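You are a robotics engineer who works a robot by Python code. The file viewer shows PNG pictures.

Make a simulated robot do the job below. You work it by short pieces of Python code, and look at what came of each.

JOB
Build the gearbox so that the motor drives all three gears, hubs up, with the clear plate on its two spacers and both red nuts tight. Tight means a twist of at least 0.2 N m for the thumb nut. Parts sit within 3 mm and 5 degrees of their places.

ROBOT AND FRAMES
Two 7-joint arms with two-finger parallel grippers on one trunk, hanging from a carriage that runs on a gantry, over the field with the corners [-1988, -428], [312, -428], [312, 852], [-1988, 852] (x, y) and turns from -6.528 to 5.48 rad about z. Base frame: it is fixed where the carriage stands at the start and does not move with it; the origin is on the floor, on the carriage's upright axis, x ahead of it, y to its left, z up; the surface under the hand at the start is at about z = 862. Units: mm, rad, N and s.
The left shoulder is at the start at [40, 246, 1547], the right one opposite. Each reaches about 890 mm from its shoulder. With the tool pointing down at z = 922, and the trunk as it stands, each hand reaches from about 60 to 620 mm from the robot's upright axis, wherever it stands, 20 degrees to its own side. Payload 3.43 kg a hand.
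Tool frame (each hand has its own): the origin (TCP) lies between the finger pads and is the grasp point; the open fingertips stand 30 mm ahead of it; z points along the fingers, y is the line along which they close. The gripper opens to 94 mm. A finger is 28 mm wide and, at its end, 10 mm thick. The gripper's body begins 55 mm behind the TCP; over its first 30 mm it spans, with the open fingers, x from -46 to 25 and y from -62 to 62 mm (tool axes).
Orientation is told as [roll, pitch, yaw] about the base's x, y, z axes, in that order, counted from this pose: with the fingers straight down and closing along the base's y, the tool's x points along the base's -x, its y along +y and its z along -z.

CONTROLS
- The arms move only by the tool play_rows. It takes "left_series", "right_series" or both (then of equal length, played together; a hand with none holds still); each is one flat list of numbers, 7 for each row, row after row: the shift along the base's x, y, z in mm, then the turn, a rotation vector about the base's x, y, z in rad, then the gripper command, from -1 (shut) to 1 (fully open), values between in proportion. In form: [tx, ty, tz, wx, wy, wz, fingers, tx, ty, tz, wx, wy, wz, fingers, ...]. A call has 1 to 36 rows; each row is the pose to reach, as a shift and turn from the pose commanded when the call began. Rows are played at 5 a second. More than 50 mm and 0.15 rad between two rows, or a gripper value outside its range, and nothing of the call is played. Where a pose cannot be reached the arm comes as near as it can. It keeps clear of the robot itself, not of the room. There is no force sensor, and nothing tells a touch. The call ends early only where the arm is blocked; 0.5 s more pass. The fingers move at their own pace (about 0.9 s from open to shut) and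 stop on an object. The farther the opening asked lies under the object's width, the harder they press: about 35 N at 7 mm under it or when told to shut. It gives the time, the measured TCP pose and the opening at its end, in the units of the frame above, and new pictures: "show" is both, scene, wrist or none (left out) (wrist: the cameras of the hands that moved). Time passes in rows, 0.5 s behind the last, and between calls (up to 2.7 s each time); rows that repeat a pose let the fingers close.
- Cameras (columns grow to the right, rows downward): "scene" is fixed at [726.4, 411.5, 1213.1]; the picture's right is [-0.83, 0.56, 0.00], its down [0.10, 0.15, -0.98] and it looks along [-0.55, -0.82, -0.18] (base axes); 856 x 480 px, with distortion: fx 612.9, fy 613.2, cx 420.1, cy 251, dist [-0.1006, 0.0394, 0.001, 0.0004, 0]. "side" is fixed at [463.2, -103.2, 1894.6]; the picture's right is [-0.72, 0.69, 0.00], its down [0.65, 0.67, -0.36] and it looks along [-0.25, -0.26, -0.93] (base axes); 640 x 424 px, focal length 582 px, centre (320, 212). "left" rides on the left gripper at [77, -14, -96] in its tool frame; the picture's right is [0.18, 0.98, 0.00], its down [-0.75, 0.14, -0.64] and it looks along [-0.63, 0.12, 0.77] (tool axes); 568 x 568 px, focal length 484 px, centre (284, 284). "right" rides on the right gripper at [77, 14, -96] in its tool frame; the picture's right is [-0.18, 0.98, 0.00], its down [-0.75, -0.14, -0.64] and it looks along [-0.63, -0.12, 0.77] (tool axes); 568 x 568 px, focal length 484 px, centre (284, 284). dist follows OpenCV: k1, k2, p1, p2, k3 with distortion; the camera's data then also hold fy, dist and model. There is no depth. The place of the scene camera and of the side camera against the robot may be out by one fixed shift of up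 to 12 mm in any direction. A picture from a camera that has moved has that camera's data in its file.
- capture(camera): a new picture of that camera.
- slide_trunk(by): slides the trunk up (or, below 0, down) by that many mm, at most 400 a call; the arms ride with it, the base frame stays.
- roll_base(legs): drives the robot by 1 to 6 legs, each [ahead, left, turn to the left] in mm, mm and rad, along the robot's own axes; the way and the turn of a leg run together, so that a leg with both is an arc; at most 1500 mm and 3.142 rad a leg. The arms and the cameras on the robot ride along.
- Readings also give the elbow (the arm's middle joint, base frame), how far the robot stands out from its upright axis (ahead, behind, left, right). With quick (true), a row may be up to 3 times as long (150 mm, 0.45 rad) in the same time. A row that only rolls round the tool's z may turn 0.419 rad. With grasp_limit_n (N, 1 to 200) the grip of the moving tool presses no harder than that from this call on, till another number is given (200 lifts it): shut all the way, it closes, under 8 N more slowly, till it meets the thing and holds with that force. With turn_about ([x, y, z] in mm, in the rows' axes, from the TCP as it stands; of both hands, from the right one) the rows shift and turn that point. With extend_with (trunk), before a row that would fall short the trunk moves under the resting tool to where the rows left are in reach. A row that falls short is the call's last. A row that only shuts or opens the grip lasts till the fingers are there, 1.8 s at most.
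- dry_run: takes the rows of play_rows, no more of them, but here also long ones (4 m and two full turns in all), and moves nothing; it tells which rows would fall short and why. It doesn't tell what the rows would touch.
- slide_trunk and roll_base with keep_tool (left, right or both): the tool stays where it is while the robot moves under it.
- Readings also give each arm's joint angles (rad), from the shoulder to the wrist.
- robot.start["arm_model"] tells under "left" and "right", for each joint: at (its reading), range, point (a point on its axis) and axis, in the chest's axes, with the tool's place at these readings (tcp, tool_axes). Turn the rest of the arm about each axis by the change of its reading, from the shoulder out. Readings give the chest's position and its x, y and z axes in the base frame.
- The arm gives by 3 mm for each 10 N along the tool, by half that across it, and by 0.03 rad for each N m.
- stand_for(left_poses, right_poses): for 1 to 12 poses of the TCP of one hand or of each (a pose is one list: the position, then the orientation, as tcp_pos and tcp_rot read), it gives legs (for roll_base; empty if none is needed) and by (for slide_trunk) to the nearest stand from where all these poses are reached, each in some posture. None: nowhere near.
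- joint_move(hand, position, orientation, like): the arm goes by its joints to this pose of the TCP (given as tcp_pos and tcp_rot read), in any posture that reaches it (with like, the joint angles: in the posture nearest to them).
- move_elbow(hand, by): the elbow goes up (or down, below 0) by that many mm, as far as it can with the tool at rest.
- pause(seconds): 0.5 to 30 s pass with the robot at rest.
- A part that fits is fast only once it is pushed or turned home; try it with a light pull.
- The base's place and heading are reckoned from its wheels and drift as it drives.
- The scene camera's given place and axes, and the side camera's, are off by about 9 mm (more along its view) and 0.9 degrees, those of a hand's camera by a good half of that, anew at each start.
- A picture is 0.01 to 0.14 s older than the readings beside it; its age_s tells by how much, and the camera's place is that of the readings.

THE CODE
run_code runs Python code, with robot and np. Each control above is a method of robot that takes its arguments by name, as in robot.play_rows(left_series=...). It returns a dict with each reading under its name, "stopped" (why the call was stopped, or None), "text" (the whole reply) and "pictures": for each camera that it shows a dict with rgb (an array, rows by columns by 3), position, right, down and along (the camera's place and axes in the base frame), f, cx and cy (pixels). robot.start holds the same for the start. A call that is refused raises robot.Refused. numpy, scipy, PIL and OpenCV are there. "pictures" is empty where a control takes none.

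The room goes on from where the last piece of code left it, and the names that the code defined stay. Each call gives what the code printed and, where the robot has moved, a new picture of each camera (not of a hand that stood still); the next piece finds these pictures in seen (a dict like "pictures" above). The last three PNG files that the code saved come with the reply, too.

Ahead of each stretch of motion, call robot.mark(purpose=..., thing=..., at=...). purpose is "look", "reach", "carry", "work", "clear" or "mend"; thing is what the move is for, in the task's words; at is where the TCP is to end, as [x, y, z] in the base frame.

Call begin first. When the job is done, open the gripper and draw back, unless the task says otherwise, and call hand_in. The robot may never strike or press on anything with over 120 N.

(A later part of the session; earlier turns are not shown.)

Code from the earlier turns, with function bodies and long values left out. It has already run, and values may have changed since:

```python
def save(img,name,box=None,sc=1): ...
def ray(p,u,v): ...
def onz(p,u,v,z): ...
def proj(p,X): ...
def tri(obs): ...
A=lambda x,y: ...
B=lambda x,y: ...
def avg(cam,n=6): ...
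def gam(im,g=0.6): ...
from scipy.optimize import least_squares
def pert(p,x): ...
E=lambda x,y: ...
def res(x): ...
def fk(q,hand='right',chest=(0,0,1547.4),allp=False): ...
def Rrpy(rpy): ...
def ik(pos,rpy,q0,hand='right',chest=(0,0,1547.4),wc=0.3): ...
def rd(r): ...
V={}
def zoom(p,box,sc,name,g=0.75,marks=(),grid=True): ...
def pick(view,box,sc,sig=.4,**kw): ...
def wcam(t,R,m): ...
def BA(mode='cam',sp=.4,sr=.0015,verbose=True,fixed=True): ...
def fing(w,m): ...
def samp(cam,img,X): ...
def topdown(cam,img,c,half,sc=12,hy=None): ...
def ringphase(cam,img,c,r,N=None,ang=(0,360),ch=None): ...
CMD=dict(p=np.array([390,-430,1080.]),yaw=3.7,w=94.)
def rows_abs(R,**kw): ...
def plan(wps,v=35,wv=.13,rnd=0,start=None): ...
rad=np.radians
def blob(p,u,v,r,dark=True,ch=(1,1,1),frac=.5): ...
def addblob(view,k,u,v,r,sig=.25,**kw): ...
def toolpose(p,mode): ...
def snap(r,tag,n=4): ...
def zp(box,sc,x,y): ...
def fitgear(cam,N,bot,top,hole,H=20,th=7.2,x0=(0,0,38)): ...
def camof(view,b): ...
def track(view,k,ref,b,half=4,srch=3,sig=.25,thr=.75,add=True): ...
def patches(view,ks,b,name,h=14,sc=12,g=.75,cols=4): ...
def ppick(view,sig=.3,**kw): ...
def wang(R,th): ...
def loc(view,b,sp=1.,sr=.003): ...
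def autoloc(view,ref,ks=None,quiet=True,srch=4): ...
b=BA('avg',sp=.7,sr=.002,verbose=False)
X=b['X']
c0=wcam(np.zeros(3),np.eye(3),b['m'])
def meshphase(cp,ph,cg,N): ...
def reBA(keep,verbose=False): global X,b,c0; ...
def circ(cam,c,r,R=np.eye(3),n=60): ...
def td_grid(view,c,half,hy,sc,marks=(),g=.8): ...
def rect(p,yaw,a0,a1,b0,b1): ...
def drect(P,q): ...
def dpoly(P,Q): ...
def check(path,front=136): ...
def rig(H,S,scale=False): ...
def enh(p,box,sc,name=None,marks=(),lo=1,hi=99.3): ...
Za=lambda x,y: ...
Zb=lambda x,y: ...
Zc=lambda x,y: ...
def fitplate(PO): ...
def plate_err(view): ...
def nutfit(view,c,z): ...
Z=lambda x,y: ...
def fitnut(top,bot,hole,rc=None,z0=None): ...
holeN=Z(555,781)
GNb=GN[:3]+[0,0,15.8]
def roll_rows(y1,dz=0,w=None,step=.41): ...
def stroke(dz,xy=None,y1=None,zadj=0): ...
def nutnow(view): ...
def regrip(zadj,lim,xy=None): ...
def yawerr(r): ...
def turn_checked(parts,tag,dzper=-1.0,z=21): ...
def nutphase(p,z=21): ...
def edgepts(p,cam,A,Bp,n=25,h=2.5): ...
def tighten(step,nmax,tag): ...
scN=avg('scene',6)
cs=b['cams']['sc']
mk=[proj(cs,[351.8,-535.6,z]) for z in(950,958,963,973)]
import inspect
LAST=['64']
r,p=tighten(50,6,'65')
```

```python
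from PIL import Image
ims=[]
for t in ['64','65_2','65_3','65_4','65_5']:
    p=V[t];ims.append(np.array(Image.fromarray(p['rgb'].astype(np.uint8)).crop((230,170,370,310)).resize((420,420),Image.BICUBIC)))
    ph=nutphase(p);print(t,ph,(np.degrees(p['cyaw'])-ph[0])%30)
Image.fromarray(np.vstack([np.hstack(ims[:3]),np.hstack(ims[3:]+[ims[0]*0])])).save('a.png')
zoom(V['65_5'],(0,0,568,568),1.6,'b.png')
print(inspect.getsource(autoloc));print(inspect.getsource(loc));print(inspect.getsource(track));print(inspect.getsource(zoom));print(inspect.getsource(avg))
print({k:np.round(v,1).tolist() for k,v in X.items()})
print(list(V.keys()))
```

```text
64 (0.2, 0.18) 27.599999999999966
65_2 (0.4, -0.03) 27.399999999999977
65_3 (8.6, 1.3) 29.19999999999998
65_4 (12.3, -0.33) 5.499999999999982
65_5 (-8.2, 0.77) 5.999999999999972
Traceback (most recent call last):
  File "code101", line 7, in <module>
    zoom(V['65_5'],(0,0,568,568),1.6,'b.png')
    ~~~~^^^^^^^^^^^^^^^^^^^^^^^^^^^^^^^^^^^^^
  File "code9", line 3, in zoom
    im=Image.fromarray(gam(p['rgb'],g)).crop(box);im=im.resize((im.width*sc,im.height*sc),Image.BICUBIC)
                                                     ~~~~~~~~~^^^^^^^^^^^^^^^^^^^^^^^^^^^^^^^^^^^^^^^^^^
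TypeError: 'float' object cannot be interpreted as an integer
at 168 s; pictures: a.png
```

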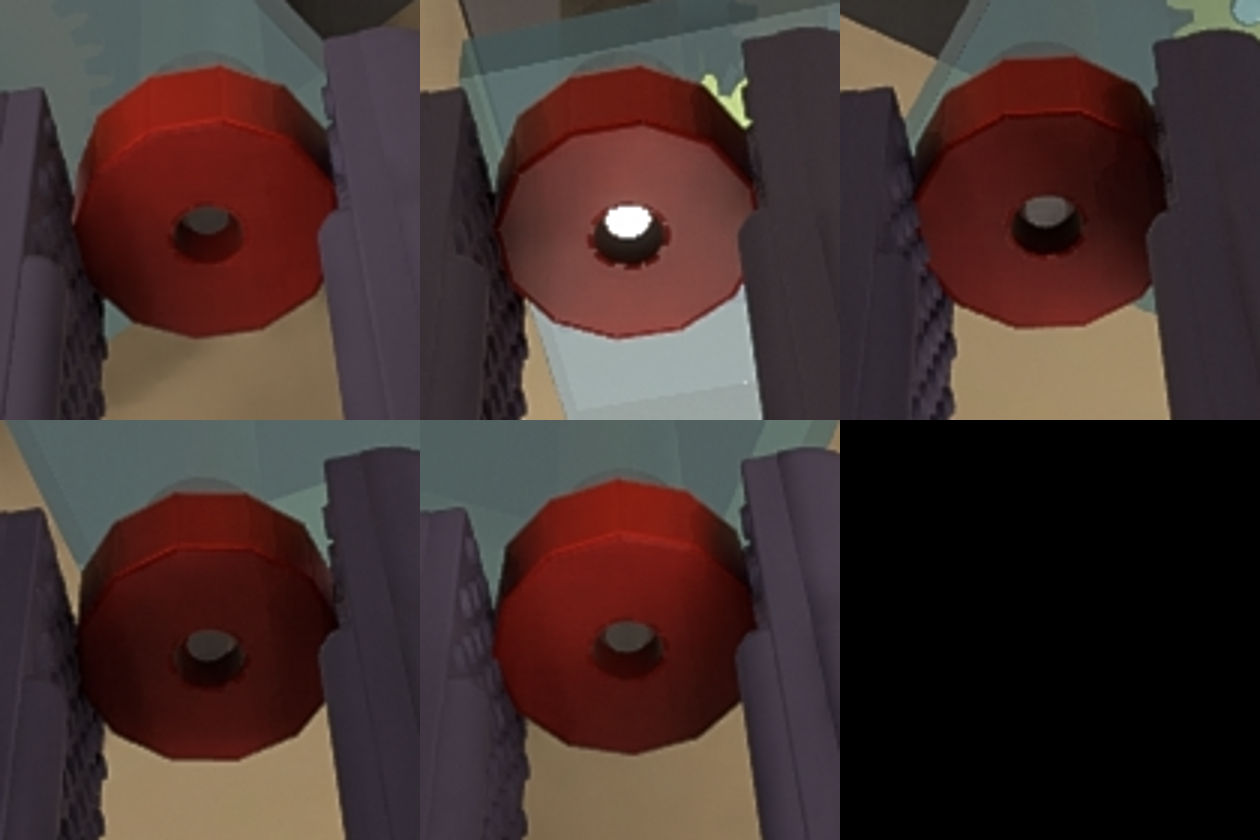

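```python
zoom(V['65_5'],(0,0,568,568),2,'b.png')
print({k:np.round(v,1).tolist() for k,v in X.items()})
print(list(V.keys()))
s=avg('scene');zoom(s,(270,250,430,370),7,'a.png')
s2=avg('side');zoom(s2,(160,120,310,260),7,'c.png')
```

```text
{'c1': [372.9, -474.5, 910.0], 'c2': [184.5, -473.9, 910.1], 'c3': [184.5, -561.0, 910.0], 'c4': [373.1, -561.4, 910.1], 'col1': [313.6, -523.6, 911.8], 'col2': [280.8, -508.3, 920.0], 'col3': [243.8, -521.7, 927.9], 'matA': [519.6, -821.8, 862.5], 'matB': [18.0, -817.5, 862.2], 'matC': [520.7, -229.8, 861.3], 'matD': [20.3, -232.9, 862.2], 'motor': [343.9, -509.6, 919.8], 'nut1': [240.2, -439.3, 877.3], 'nut2': [139.4, -358.2, 877.4], 'orange': [379.5, -423.3, 881.5], 'pbA': [351.8, -535.7, 910.1], 'pbB': [203.6, -505.6, 910.0], 'plA': [121.2, -651.4, 870.1], 'plB': [168.9, -625.4, 862.5], 'postA': [351.8, -535.6, 969.9], 'postB': [203.6, -505.5, 969.8], 'scr1': [306.8, -481.5, 911.0], 'scr2': [193.7, -481.5, 910.9], 'scr3': [193.8, -553.5, 910.9], 'scr4': [306.7, -553.5, 910.9], 'sh1': [313.5, -523.6, 955.7], 'sh2': [280.8, -508.3, 955.7], 'sh3': [243.8, -521.6, 955.8], 'sp': [199.1, -370.3, 901.8], 'white': [453.0, -513.3, 881.9], 'yellow': [466.6, -369.1, 881.8]}
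['0', '1', '2', '3', '4', '5', '6', '7', '8', '9', '10', '11', '12', '13', '14', '15', '16', '17', '18', '19', '20', '21', '22', '23', '24', '25', '26', '27', '28', '29', '30', '31', '32', '33', '34', '35', '36', '37', '38', '39', '40', '41', '42', '43', '44', '45', '46', '47', '48', '49', '50', '51', '52', '53', '54', '55_0', '55_1', '55_2', '56', '57_0', '58', '59', '60_0', '60_1', '60_2', '61_0', '61_1', '62', '63_0', '63_1', '63_2', '63_3', '63_4', '63_5', '64', '65_0', '65_1', '65_2', '65_3', '65_4', '65_5']
at 168 s; pictures: b.png, a.png, c.png
```

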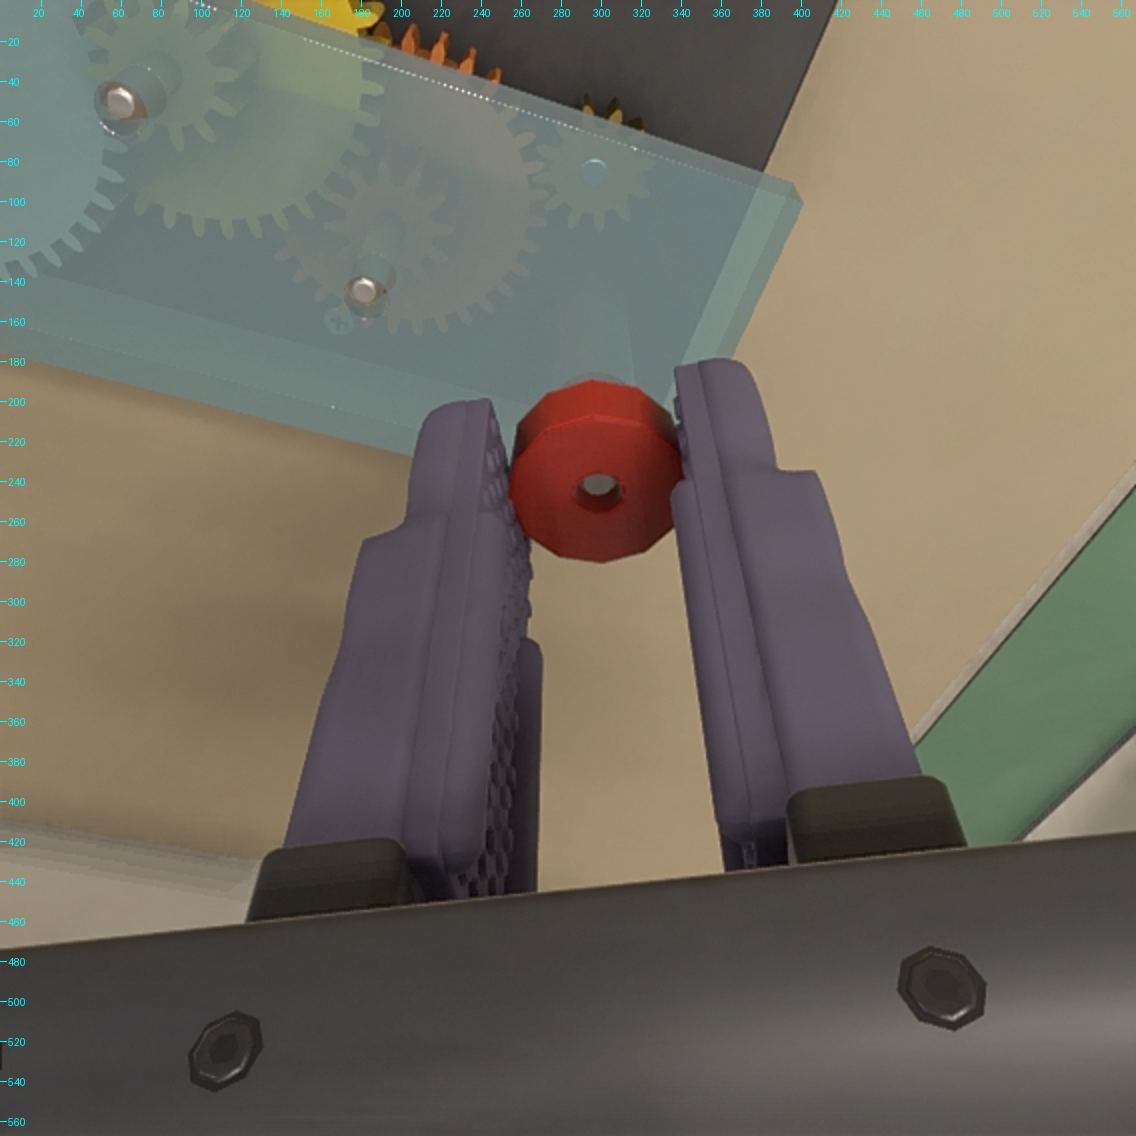

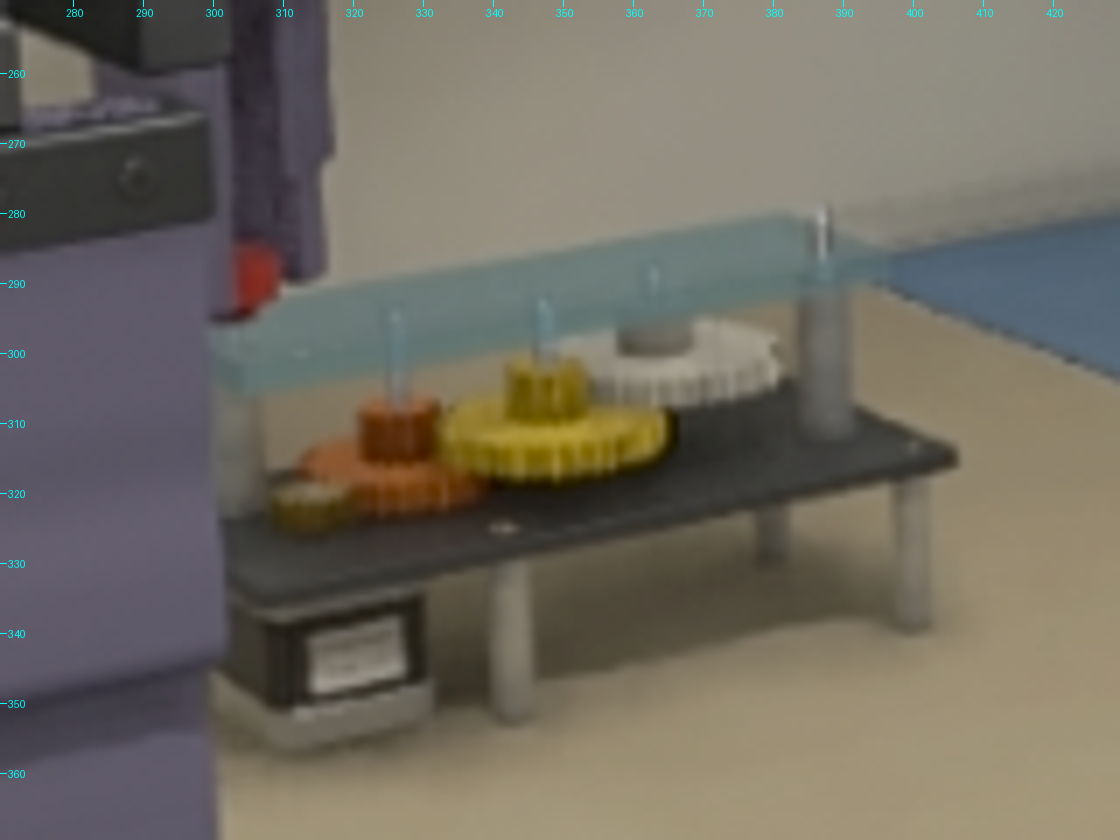

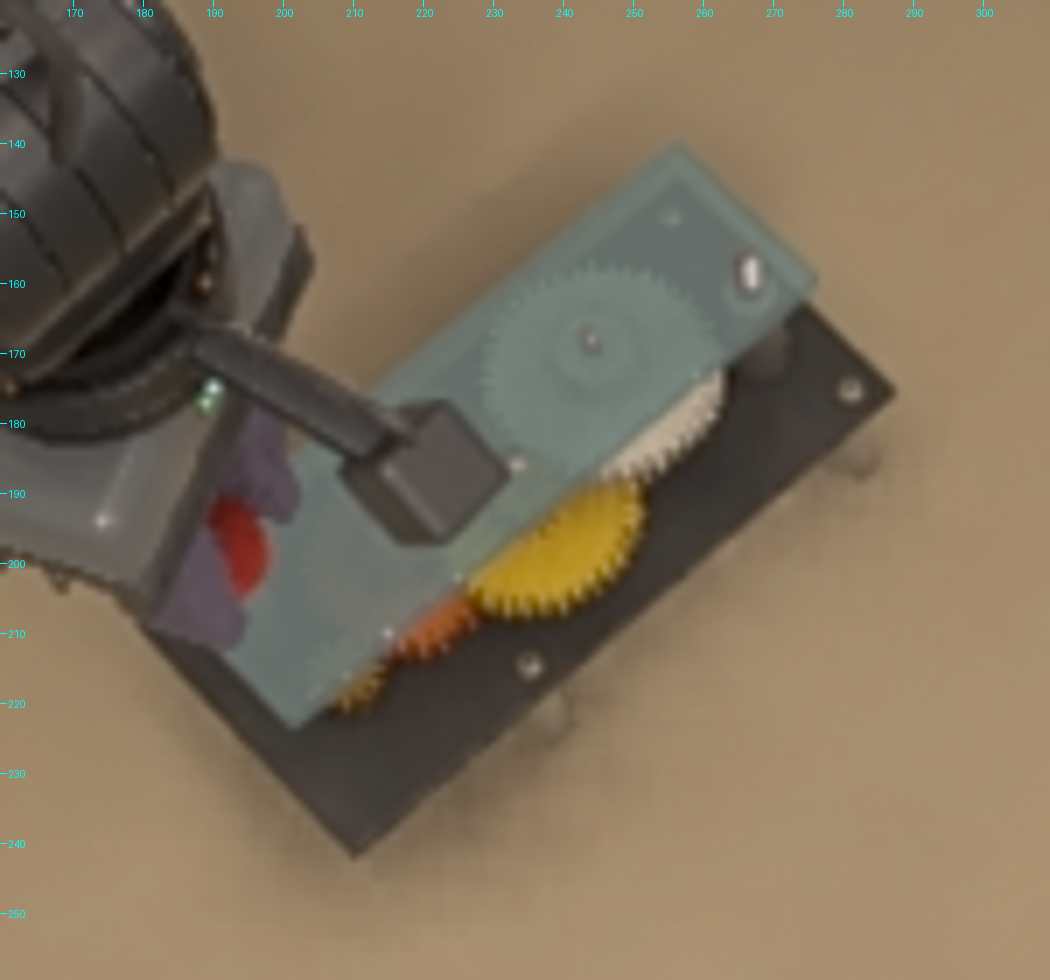

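```python
st=robot.start['pictures']['side']['rgb'];box=(190,150,310,260)
A=np.array(Image.fromarray(gam(st,.75)).crop(box).resize((720,660),Image.BICUBIC));B=np.array(Image.fromarray(gam(s2['rgb'],.75)).crop(box).resize((720,660),Image.BICUBIC))
Image.fromarray(np.hstack([A,B])).save('a.png')
t,R=autoloc('65_5','49')
patches('65_5',['sh1','sh2','motor','scr4'],b,'b.png')
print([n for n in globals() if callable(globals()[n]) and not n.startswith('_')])
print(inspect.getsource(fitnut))
```

```text
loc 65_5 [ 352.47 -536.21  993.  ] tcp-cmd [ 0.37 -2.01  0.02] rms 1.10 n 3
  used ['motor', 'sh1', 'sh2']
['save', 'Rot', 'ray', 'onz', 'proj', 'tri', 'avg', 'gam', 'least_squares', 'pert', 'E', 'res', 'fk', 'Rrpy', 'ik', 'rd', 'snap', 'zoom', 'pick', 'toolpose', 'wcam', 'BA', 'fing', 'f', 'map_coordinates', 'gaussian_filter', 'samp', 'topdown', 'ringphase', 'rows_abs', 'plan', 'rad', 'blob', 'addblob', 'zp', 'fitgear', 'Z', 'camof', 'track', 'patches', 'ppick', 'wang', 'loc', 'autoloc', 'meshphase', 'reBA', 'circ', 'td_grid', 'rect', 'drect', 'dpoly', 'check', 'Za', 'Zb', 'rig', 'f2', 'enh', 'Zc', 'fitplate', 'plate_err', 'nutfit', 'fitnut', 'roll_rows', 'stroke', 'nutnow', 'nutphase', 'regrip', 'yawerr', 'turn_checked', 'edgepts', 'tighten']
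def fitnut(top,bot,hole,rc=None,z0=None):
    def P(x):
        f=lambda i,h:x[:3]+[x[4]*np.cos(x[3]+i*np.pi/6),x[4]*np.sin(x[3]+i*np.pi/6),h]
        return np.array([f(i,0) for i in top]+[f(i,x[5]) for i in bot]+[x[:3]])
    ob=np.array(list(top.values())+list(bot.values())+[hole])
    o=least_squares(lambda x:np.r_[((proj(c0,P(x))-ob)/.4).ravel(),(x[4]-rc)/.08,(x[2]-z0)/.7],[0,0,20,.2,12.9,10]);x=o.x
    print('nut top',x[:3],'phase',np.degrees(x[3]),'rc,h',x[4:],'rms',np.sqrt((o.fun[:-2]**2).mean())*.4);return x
at 168 s; pictures: a.png, b.png
```

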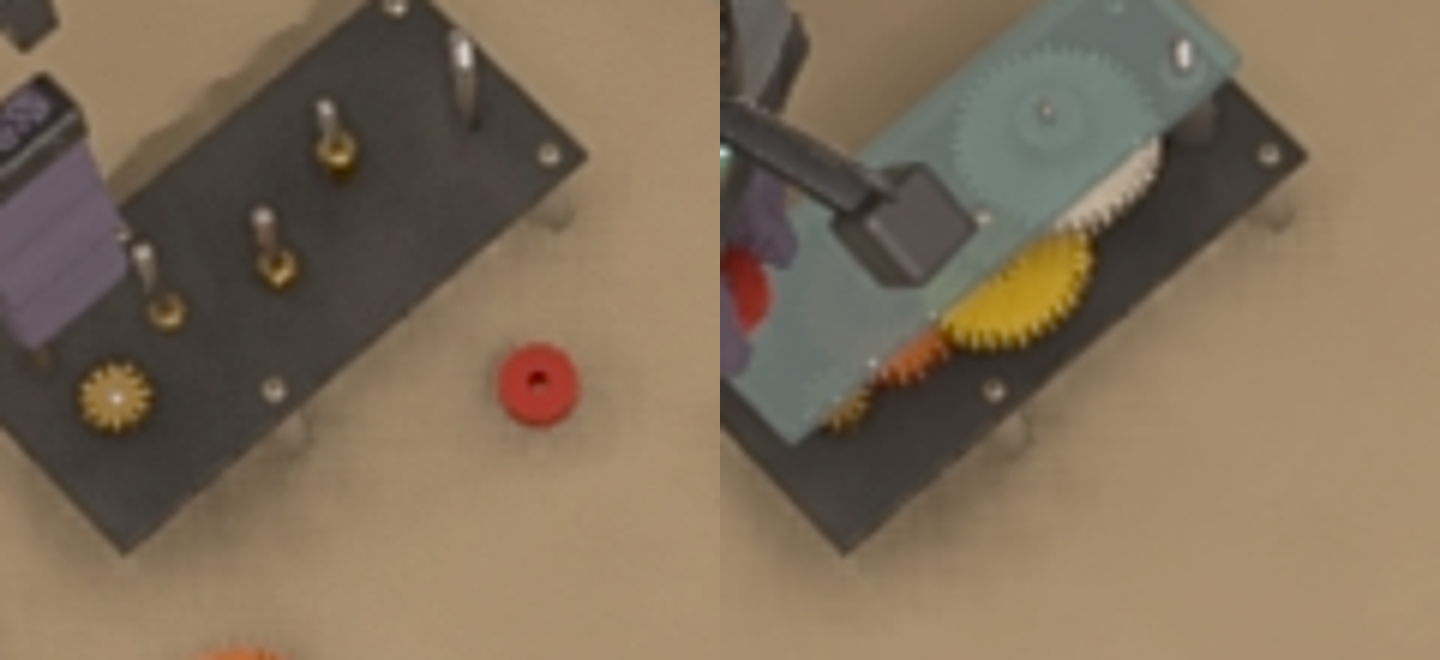

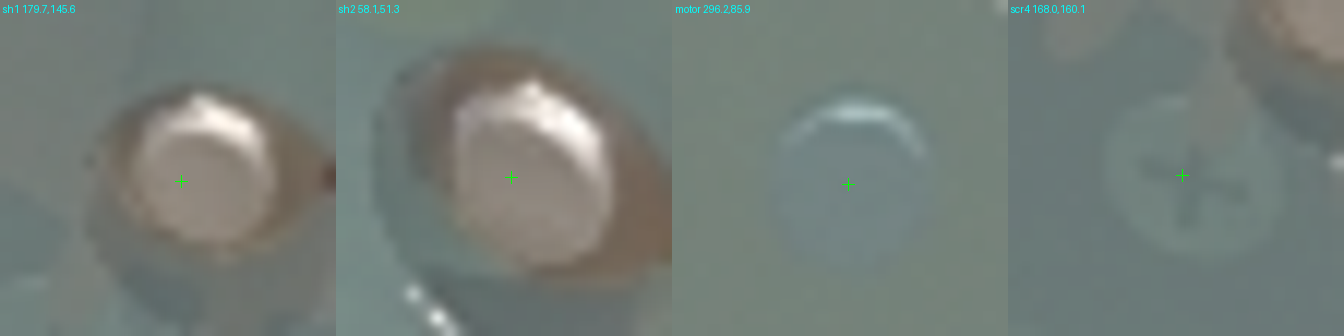

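```python
robot.mark(purpose='clear',thing='red nut',at=[352.1,-534.2,1018])
rows_abs([[*CMD['p'],CMD['yaw'],42]])
robot.mark(purpose='reach',thing='red nut',at=[139.4,-358.2,897.5])
YG=rad(112.3)
R_=plan([[352.1,-534.2,1020,rad(-50),42],[240,-441,1015,rad(35),42],[142,-360.5,950,rad(105),42],[139.4,-358.2,930,YG,42]],v=35,wv=.14,rnd=.8)
print(len(R_));print(np.round(R_,1))
ser=[]
for x in R_: ser+=[*(x[:3]-CMD['p']),0,0,x[3]-CMD['yaw'],x[4]/47-1]
d=robot.dry_run(right_series=[float(a) for a in ser]);print(d['text'])
```

```text
t 168.9 cmd [ 352.1  -534.2   992.98] -62.2 err [-0.4  -2.3   0.52] [0.002, 0.0, 0.001] w 42.3 stopped None q [0.284, 1.333, -0.682, 1.588, -1.183, -0.234, 2.737]
23
[[ 352.1 -534.2 1001.8   -1.    42. ]
 [ 349.8 -532.3 1015.6   -0.9   42. ]
 [ 341.8 -525.7 1019.5   -0.7   42. ]
 [ 331.3 -516.9 1019.1   -0.6   42. ]
 [ 320.8 -508.1 1018.6   -0.5   42. ]
 [ 310.2 -499.4 1018.1   -0.3   42. ]
 [ 299.7 -490.6 1017.7   -0.2   42. ]
 [ 289.1 -481.9 1017.2   -0.    42. ]
 [ 278.6 -473.1 1016.7    0.1   42. ]
 [ 268.1 -464.3 1016.3    0.2   42. ]
 [ 257.5 -455.6 1015.8    0.4   42. ]
 [ 247.  -446.8 1015.2    0.5   42. ]
 [ 236.2 -437.8 1011.8    0.7   42. ]
 [ 225.  -428.7 1005.1    0.8   42. ]
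 [ 213.8 -419.5  997.6    0.9   42. ]
 [ 202.6 -410.3  990.2    1.1   42. ]
 [ 191.5 -401.1  982.8    1.2   42. ]
 [ 180.3 -391.9  975.4    1.4   42. ]
 [ 169.1 -382.7  968.     1.5   42. ]
 [ 157.9 -373.6  960.5    1.6   42. ]
 [ 147.3 -364.8  952.1    1.8   42. ]
 [ 140.3 -359.   937.3    1.9   42. ]
 [ 139.4 -358.2  930.     2.    42. ]]
every row is in reach
at 169 s; pictures: scene, right, side
```

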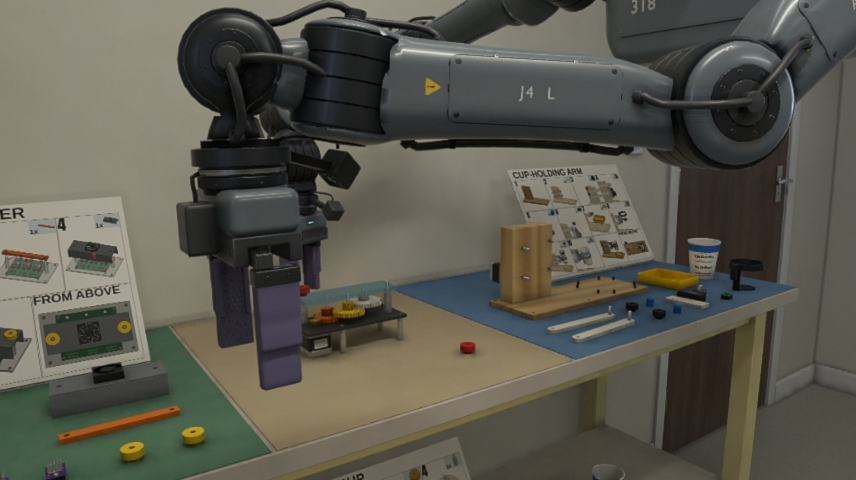

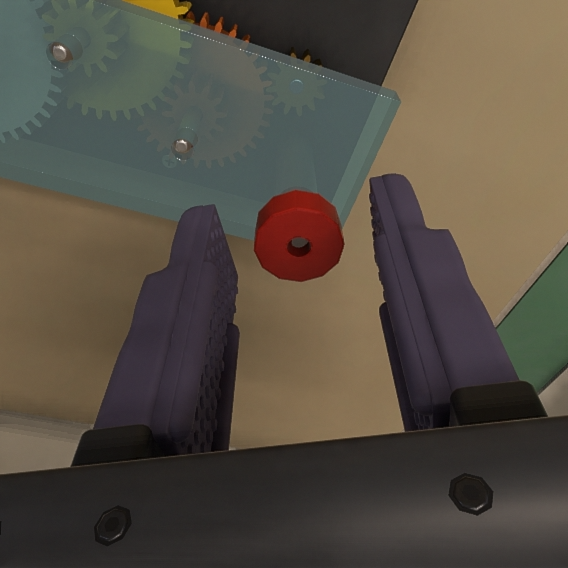

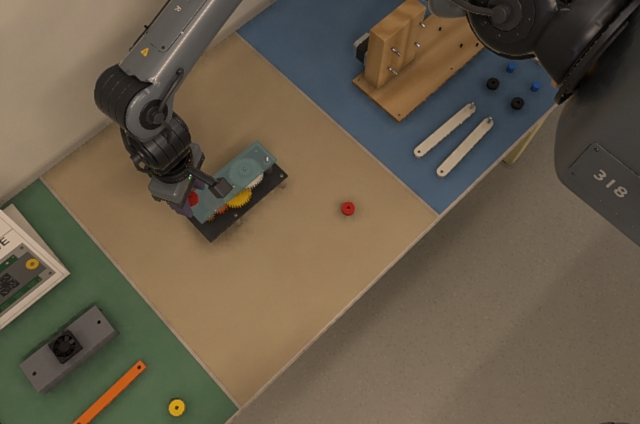

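```python
r=rows_abs(R_)
p=snap(r,'66')
cam=camof('66',b)
uv=proj(cam,X['nut2']);print(uv)
zoom(p,(int(uv[0])-70,int(uv[1])-70,int(uv[0])+70,int(uv[1])+70),7,'a.png',marks=[uv])
print(holeN,GNb)
```

```text
t 174.0 cmd [ 139.4 -358.2  930. ] 112.3 err [ 2.4 -2.3  1.7] [0.003, 0.004, 0.001] w 42.3 stopped None q [-0.096, 1.431, -1.028, 2.203, -0.592, -0.7, -0.065]
66 tcp [ 141.8 -360.5  931.7] [0.003, 0.004, 1.961] w 42.3 cam in tool [ 75.76  15.29 -98.75] q [-0.096, 1.431, -1.028, 2.203, -0.592, -0.7, -0.065]
   err tcp [ 2.4 -2.3  1.7] cam [ 1.41 -2.45  2.83]
[300.32 196.85]
(298.875, 247.125) [ 0.68 -0.04 36.56]
at 174 s; pictures: scene, right, side, a.png
```

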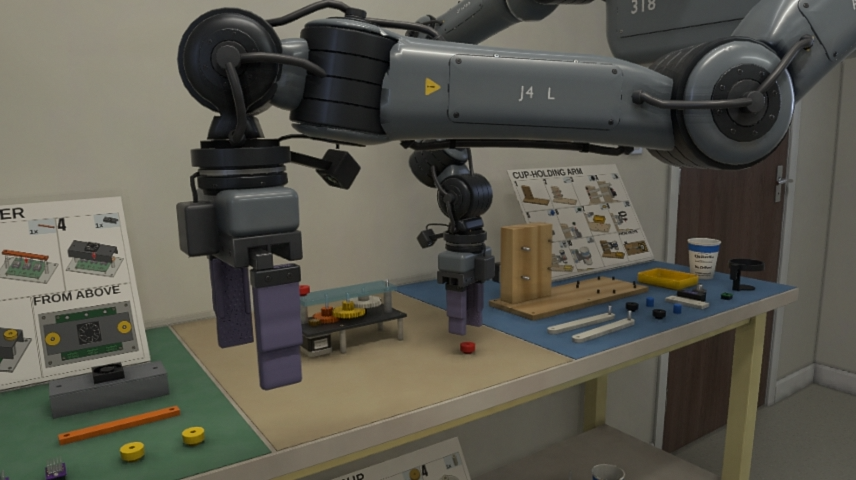

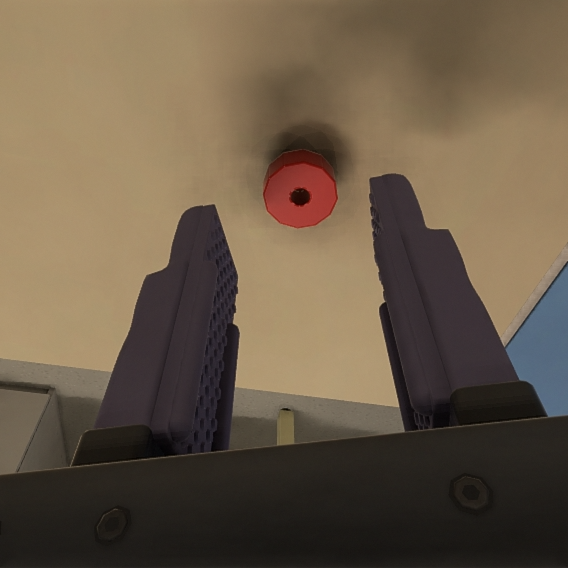

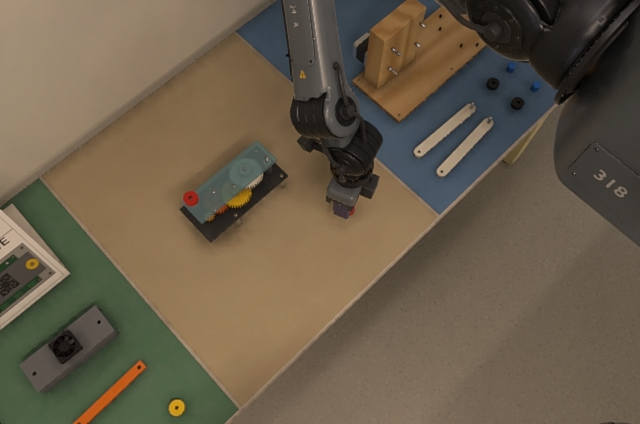

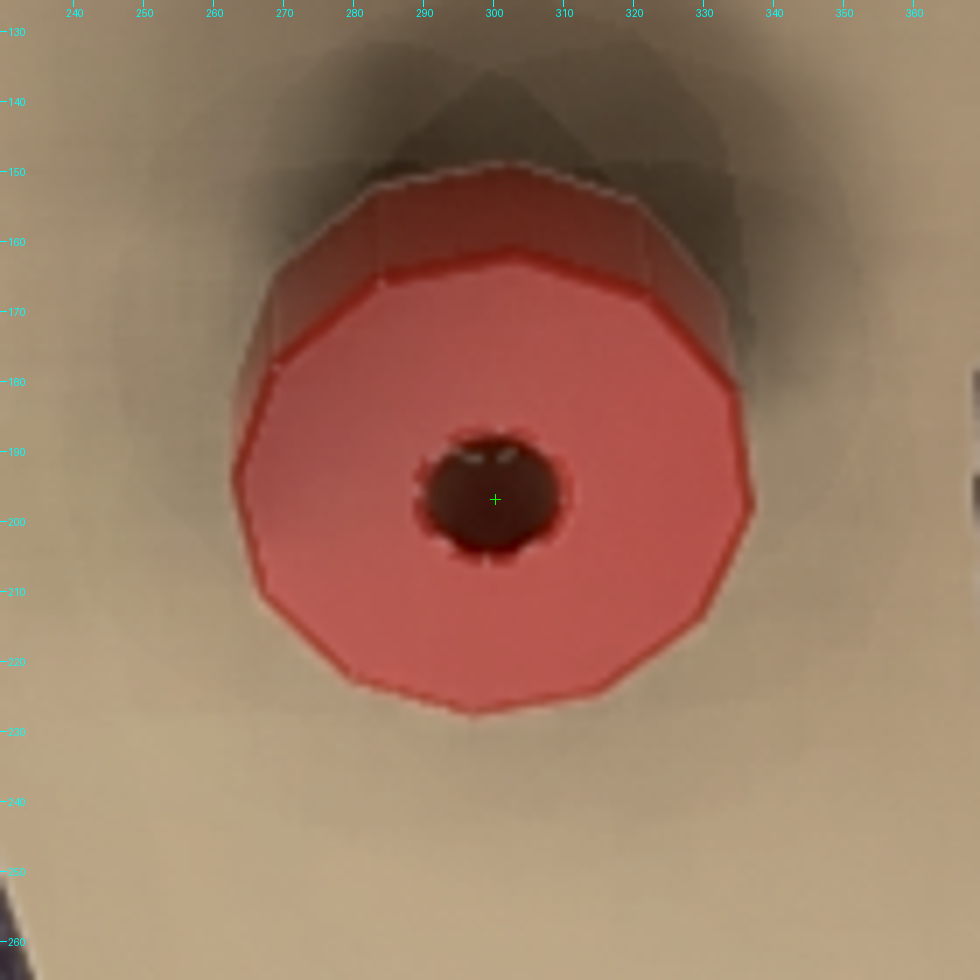

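```python
t,Rm=toolpose(p,'avg');print(t)
hc=onz(cam,299.7,196.2,877.4);print('nut by this view',hc,'in tool',Rm.T@(hc-t))
b['cams']['66']=cam;b['tp']['66']=(t,Rm)
nutfit('66',hc,877.4)
corr=hc[:2]-t[:2];print(corr)
tgt=CMD['p'][:2]+corr
r=rows_abs(plan([[*tgt,915,YG,42],[*tgt,896.2,YG,42]],v=14,rnd=.5))
p=snap(r,'67');print(nutphase(p));zoom(p,(220,160,380,320),6,'a.png',marks=[np.array(holeN)])
```

```text
[ 141.3  -360.58  932.26]
nut by this view [ 139.63 -358.41  877.4 ] in tool [-2.79  0.52 54.86]
66 apothem 12.17 flat normal 22.6 centre [ 139.41 -358.02] med res 0.12
[-1.67  2.17]
t 175.1 cmd [ 137.73 -356.03  896.2 ] 112.3 err [ 0.47 -1.97  0.4 ] [0.003, 0.005, -0.0] w 42.3 stopped None q [-0.113, 1.34, -1.051, 2.1, -0.531, -0.707, -0.15]
67 tcp [ 138.2 -358.   896.6] [0.003, 0.005, 1.96] w 42.3 cam in tool [ 74.56  14.46 -97.99] q [-0.113, 1.34, -1.051, 2.1, -0.531, -0.707, -0.15]
   err tcp [ 0.47 -1.97  0.4 ] cam [-0.18 -0.74  0.71]
(4.7, 1.06)
at 175 s; pictures: scene, right, side, a.png
```

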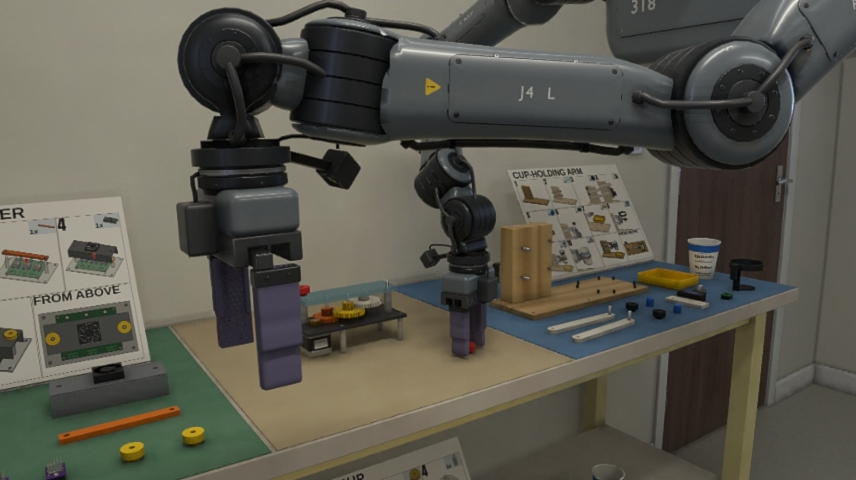

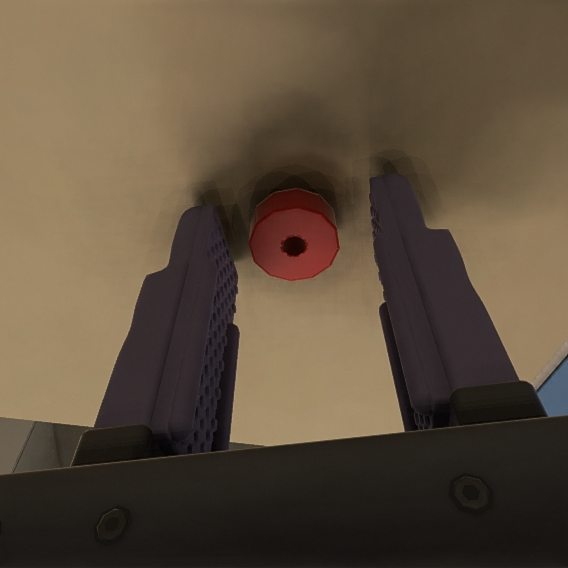

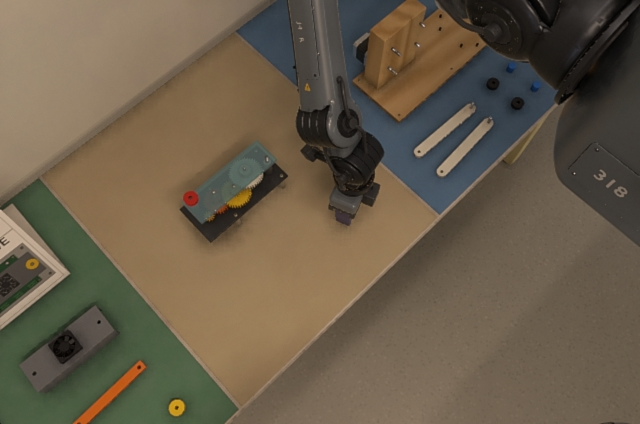

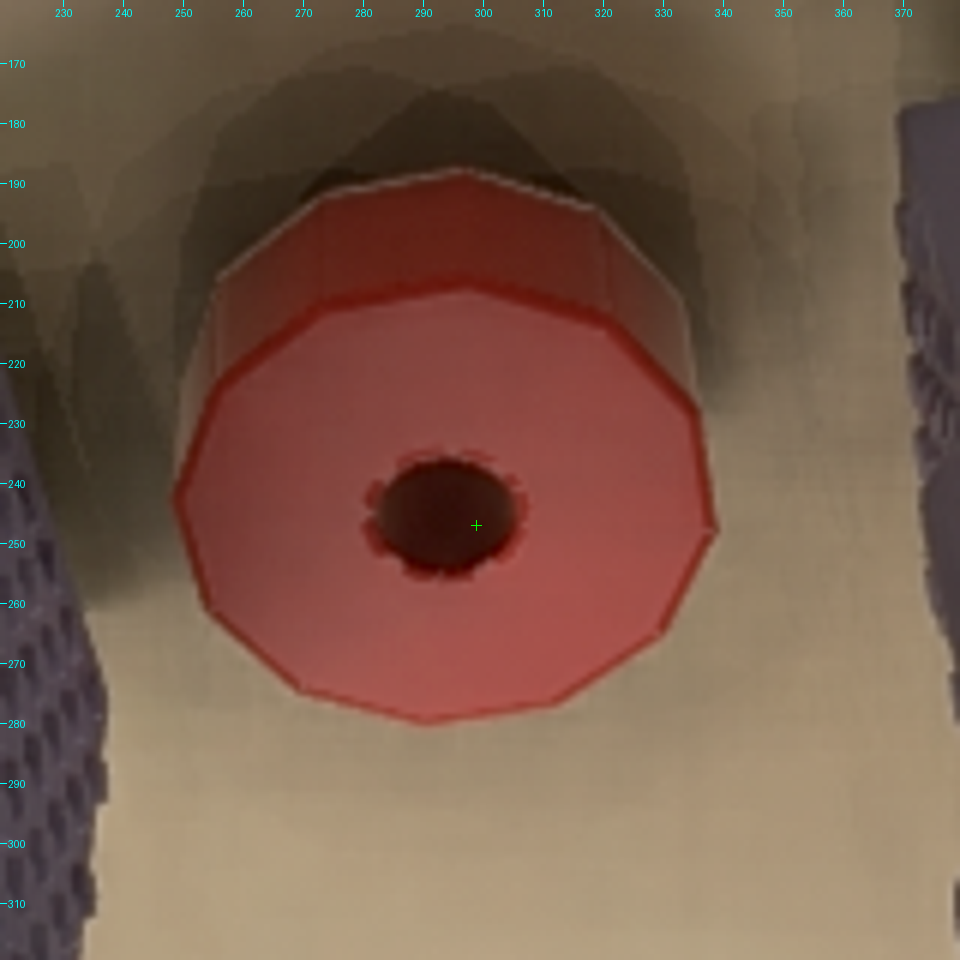

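```python
t,Rm=toolpose(p,'avg');print(t)
for z in (18.5,19.4,20.3): print(z,onz(c0,293.8,245.5,z))
def px(x,y,box=(220,160),sc=6): return (box[0]+x/sc-.5,box[1]+y/sc-.5)
topv={0:px(463,277),1:px(611,318),2:px(698,408),3:px(718,531),4:px(662,637),5:px(555,707),6:px(427,726),7:px(299,692),8:px(203,610),9:px(171,498),10:px(216,386),11:px(320,303)}
def fitnut2(top,hole,rc=12.94):
    def P(x): return np.array([x[:3]+[rc*np.cos(x[3]+i*np.pi/6),rc*np.sin(x[3]+i*np.pi/6),0] for i in top]+[x[:3]])
    ob=np.array(list(top.values())+[hole])
    o=min((least_squares(lambda x:(proj(c0,P(x))-ob).ravel(),[0,0,20,q]) for q in (0,np.pi)),key=lambda o:o.cost)
    return o.x,np.sqrt((o.fun**2).mean())
print(fitnut2(topv,(293.8,245.5)))
print(fitnut2({-k:v for k,v in topv.items()},(293.8,245.5)))
```

```text
[ 137.87 -357.39  896.76]
18.5 [ 3.13 -1.09 18.5 ]
19.4 [ 2.48 -1.19 19.4 ]
20.3 [ 1.84 -1.29 20.3 ]
(array([ 1.78, -1.33, 20.5 ,  0.25]), np.float64(0.3732259141419403))
(array([-321.51,  -50.87,  474.9 ,    3.19]), np.float64(27.827931256253265))
at 175 s; pictures: none, as the robot has not moved
```

```python
c=CMD['p']+[1.8,-1.1,.5]
r=rows_abs([[*c,YG,36],[*c,YG,32],[*c,YG,0]],grasp_limit_n=200)
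p=snap(r,'68');print(nutphase(p));zoom(p,(220,160,380,320),6,'a.png',marks=[np.array(holeN)])
```

```text
t 176.2 cmd [ 139.53 -357.13  896.7 ] 112.3 err [ 0.27 -1.67  1.8 ] [0.003, 0.005, -0.0] w 24.1 stopped None q [-0.11, 1.346, -1.047, 2.1, -0.536, -0.702, -0.147]
68 tcp [ 139.8 -358.8  898.5] [0.003, 0.005, 1.96] w 24.1 cam in tool [ 75.84  13.69 -97.48] q [-0.11, 1.346, -1.047, 2.1, -0.536, -0.702, -0.147]
   err tcp [ 0.27 -1.67  1.8 ] cam [ 0.63 -1.27  1.7 ]
(-0.8, -0.76)
at 176 s; pictures: scene, right, side, a.png
```

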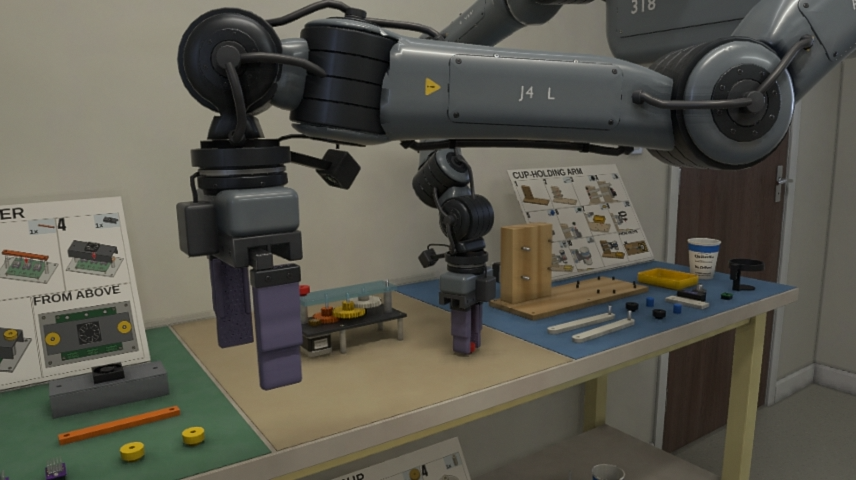

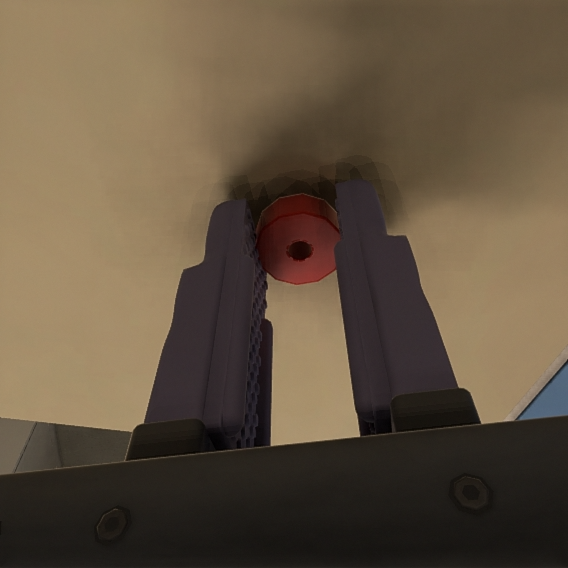

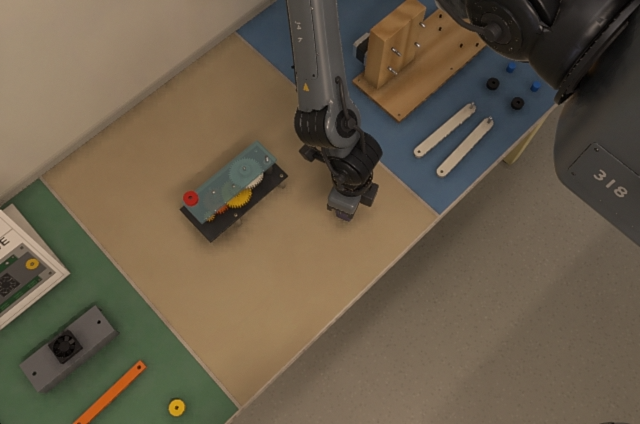

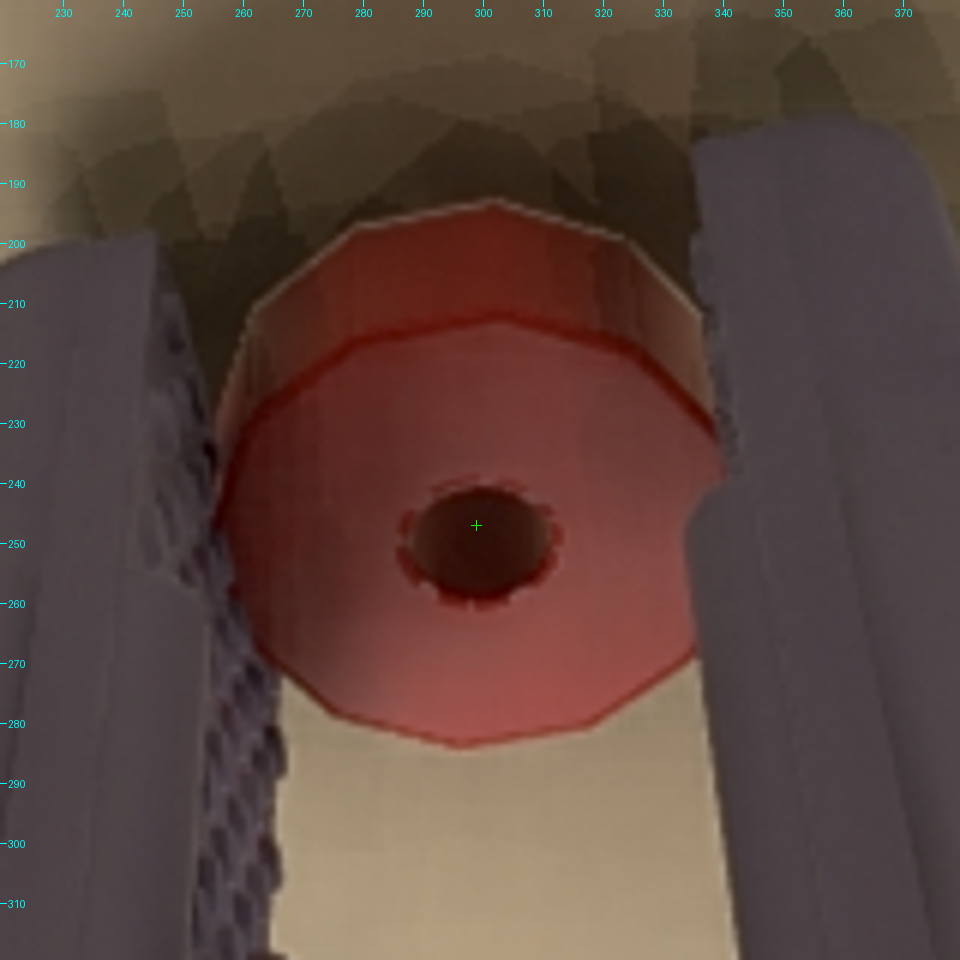

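```python
POST='postB'
robot.mark(purpose='carry',thing='red nut',at=[203.6,-505.5,997.5])
YA=rad(262.3)
R_=plan([[140,-358,925,YG+.08,0],[178,-447,1018,rad(205),0],[203.3,-504,1022,rad(256),0],[203.3,-504,1011,YA,0]],v=30,wv=.14,rnd=.8)
ser=[]
for x in R_: ser+=[*(x[:3]-CMD['p']),0,0,x[3]-CMD['yaw'],x[4]/47-1]
d=robot.dry_run(right_series=[float(a) for a in ser]);print(d['text']);print(np.round(R_,1))
print(robot.start['arm_model']['right'])
```

```text
every row is in reach
[[ 139.8 -357.6  911.1    2.     0. ]
 [ 141.9 -362.4  928.2    2.1    0. ]
 [ 145.1 -369.8  937.4    2.2    0. ]
 [ 148.4 -377.6  945.5    2.4    0. ]
 [ 151.7 -385.4  953.6    2.5    0. ]
 [ 155.  -393.2  961.8    2.6    0. ]
 [ 158.4 -401.   969.9    2.8    0. ]
 [ 161.7 -408.8  978.1    2.9    0. ]
 [ 165.  -416.6  986.2    3.1    0. ]
 [ 168.3 -424.4  994.4    3.2    0. ]
 [ 171.7 -432.2 1002.5    3.3    0. ]
 [ 175.  -439.9 1010.6    3.5    0. ]
 [ 178.5 -448.  1016.6    3.6    0. ]
 [ 182.2 -456.4 1018.7    3.7    0. ]
 [ 186.  -465.1 1019.3    3.9    0. ]
 [ 189.8 -473.7 1019.9    4.     0. ]
 [ 193.7 -482.3 1020.5    4.1    0. ]
 [ 197.5 -490.9 1021.1    4.3    0. ]
 [ 201.1 -499.1 1021.     4.4    0. ]
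 [ 203.3 -504.  1015.5    4.5    0. ]
 [ 203.3 -504.  1011.     4.6    0. ]]
{'at': [-0.5606, 1.95651, 0.17244, 2.00469, -1.05749, 0.12601, 2.18044], 'range': [[-1.15192, 2.96706], [-0.40143, 2.56563], [-2.56563, 2.56563], [0.03491, 2.51327], [-1.46608, 1.46608], [-2.00713, 2.00713], [-3.00197, 3.00197]], 'point': [[40.0, -173.2, 0.0], [40.0, -246.2, 0.0], [60.3, -340.4, 32.4], [136.5, -558.1, 95.8], [366.4, -456.7, -38.1], [372.1, -464.7, -115.7], [372.1, -464.7, -170.7]], 'axis': [[0.0, -1.0, 0.0], [-0.847, 0.0, 0.5317], [0.2, -0.9265, 0.3186], [0.34, 0.3706, 0.8643], [0.5678, -0.8135, 0.1255], [0.82, 0.5724, 0.0001], [0.0, 0.0002, -1.0]], 'slides': [False, False, False, False, False, False, False], 'tcp': [372.1, -464.7, -305.7], 'tool_axes': [[-1.0, 0.0002, 0.0], [0.0002, 1.0, 0.0002], [0.0, 0.0002, -1.0]]}
at 176 s; pictures: scene, side
```

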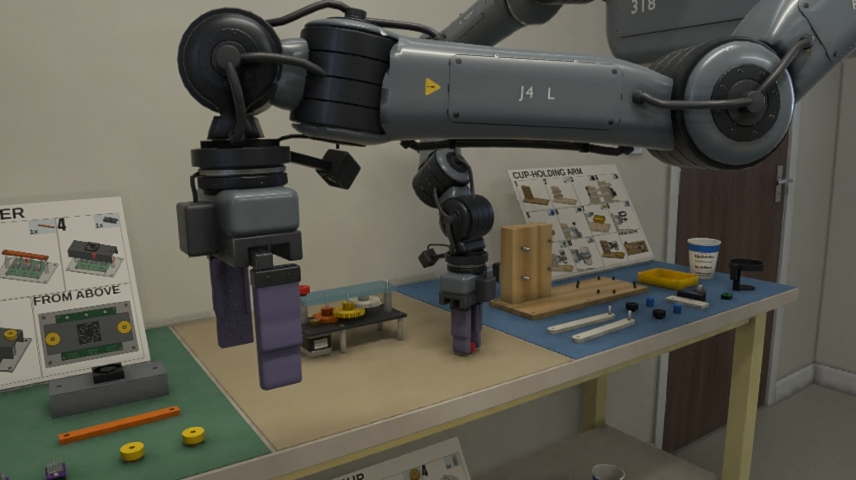

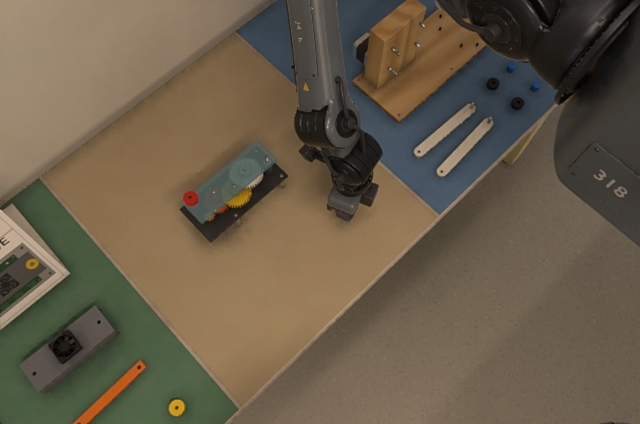

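```python
r=rows_abs(R_)
p=snap(r,'69');print(nutphase(p))
cam=camof('69',b)
ks=[k for k in ['scr1','scr2','scr3','scr4','sh1','sh2','sh3','c2','c3','postB','motor'] if (0<proj(cam,b['X'][k])).all() and (proj(cam,b['X'][k])<567).all()]
print({k:proj(cam,b['X'][k]).round(1) for k in ks})
zoom(p,(0,0,568,400),2,'a.png',marks=[proj(cam,b['X'][k]) for k in ks])
patches('69',ks,b,'b.png')
```

```text
t 180.8 cmd [ 203.3 -504.  1011. ] 262.3 err [-0.7 -1.6  0.7] [-0.003, -0.004, 0.0] w 24.1 stopped None q [-0.035, 1.817, -0.93, 2.1, -0.597, -0.195, -2.702]
69 tcp [ 202.6 -505.6 1011.7] [-0.003, -0.004, -1.705] w 24.1 cam in tool [ 77.5   13.1  -97.95] q [-0.035, 1.817, -0.93, 2.1, -0.597, -0.195, -2.702]
   err tcp [-0.7 -1.6  0.7] cam [-0.29 -1.96  0.76]
(-0.8, -0.41)
{'scr2': array([253.1,  82.1]), 'scr3': array([307. , 230.1]), 'scr4': array([560.3, 160.7]), 'sh2': array([538.9, 123.5]), 'sh3': array([424.8, 192.6]), 'c2': array([223.4,  69.7]), 'c3': array([293.2, 246.1]), 'postB': array([300.1, 207.9])}
at 181 s; pictures: scene, right, side, a.png, b.png
```

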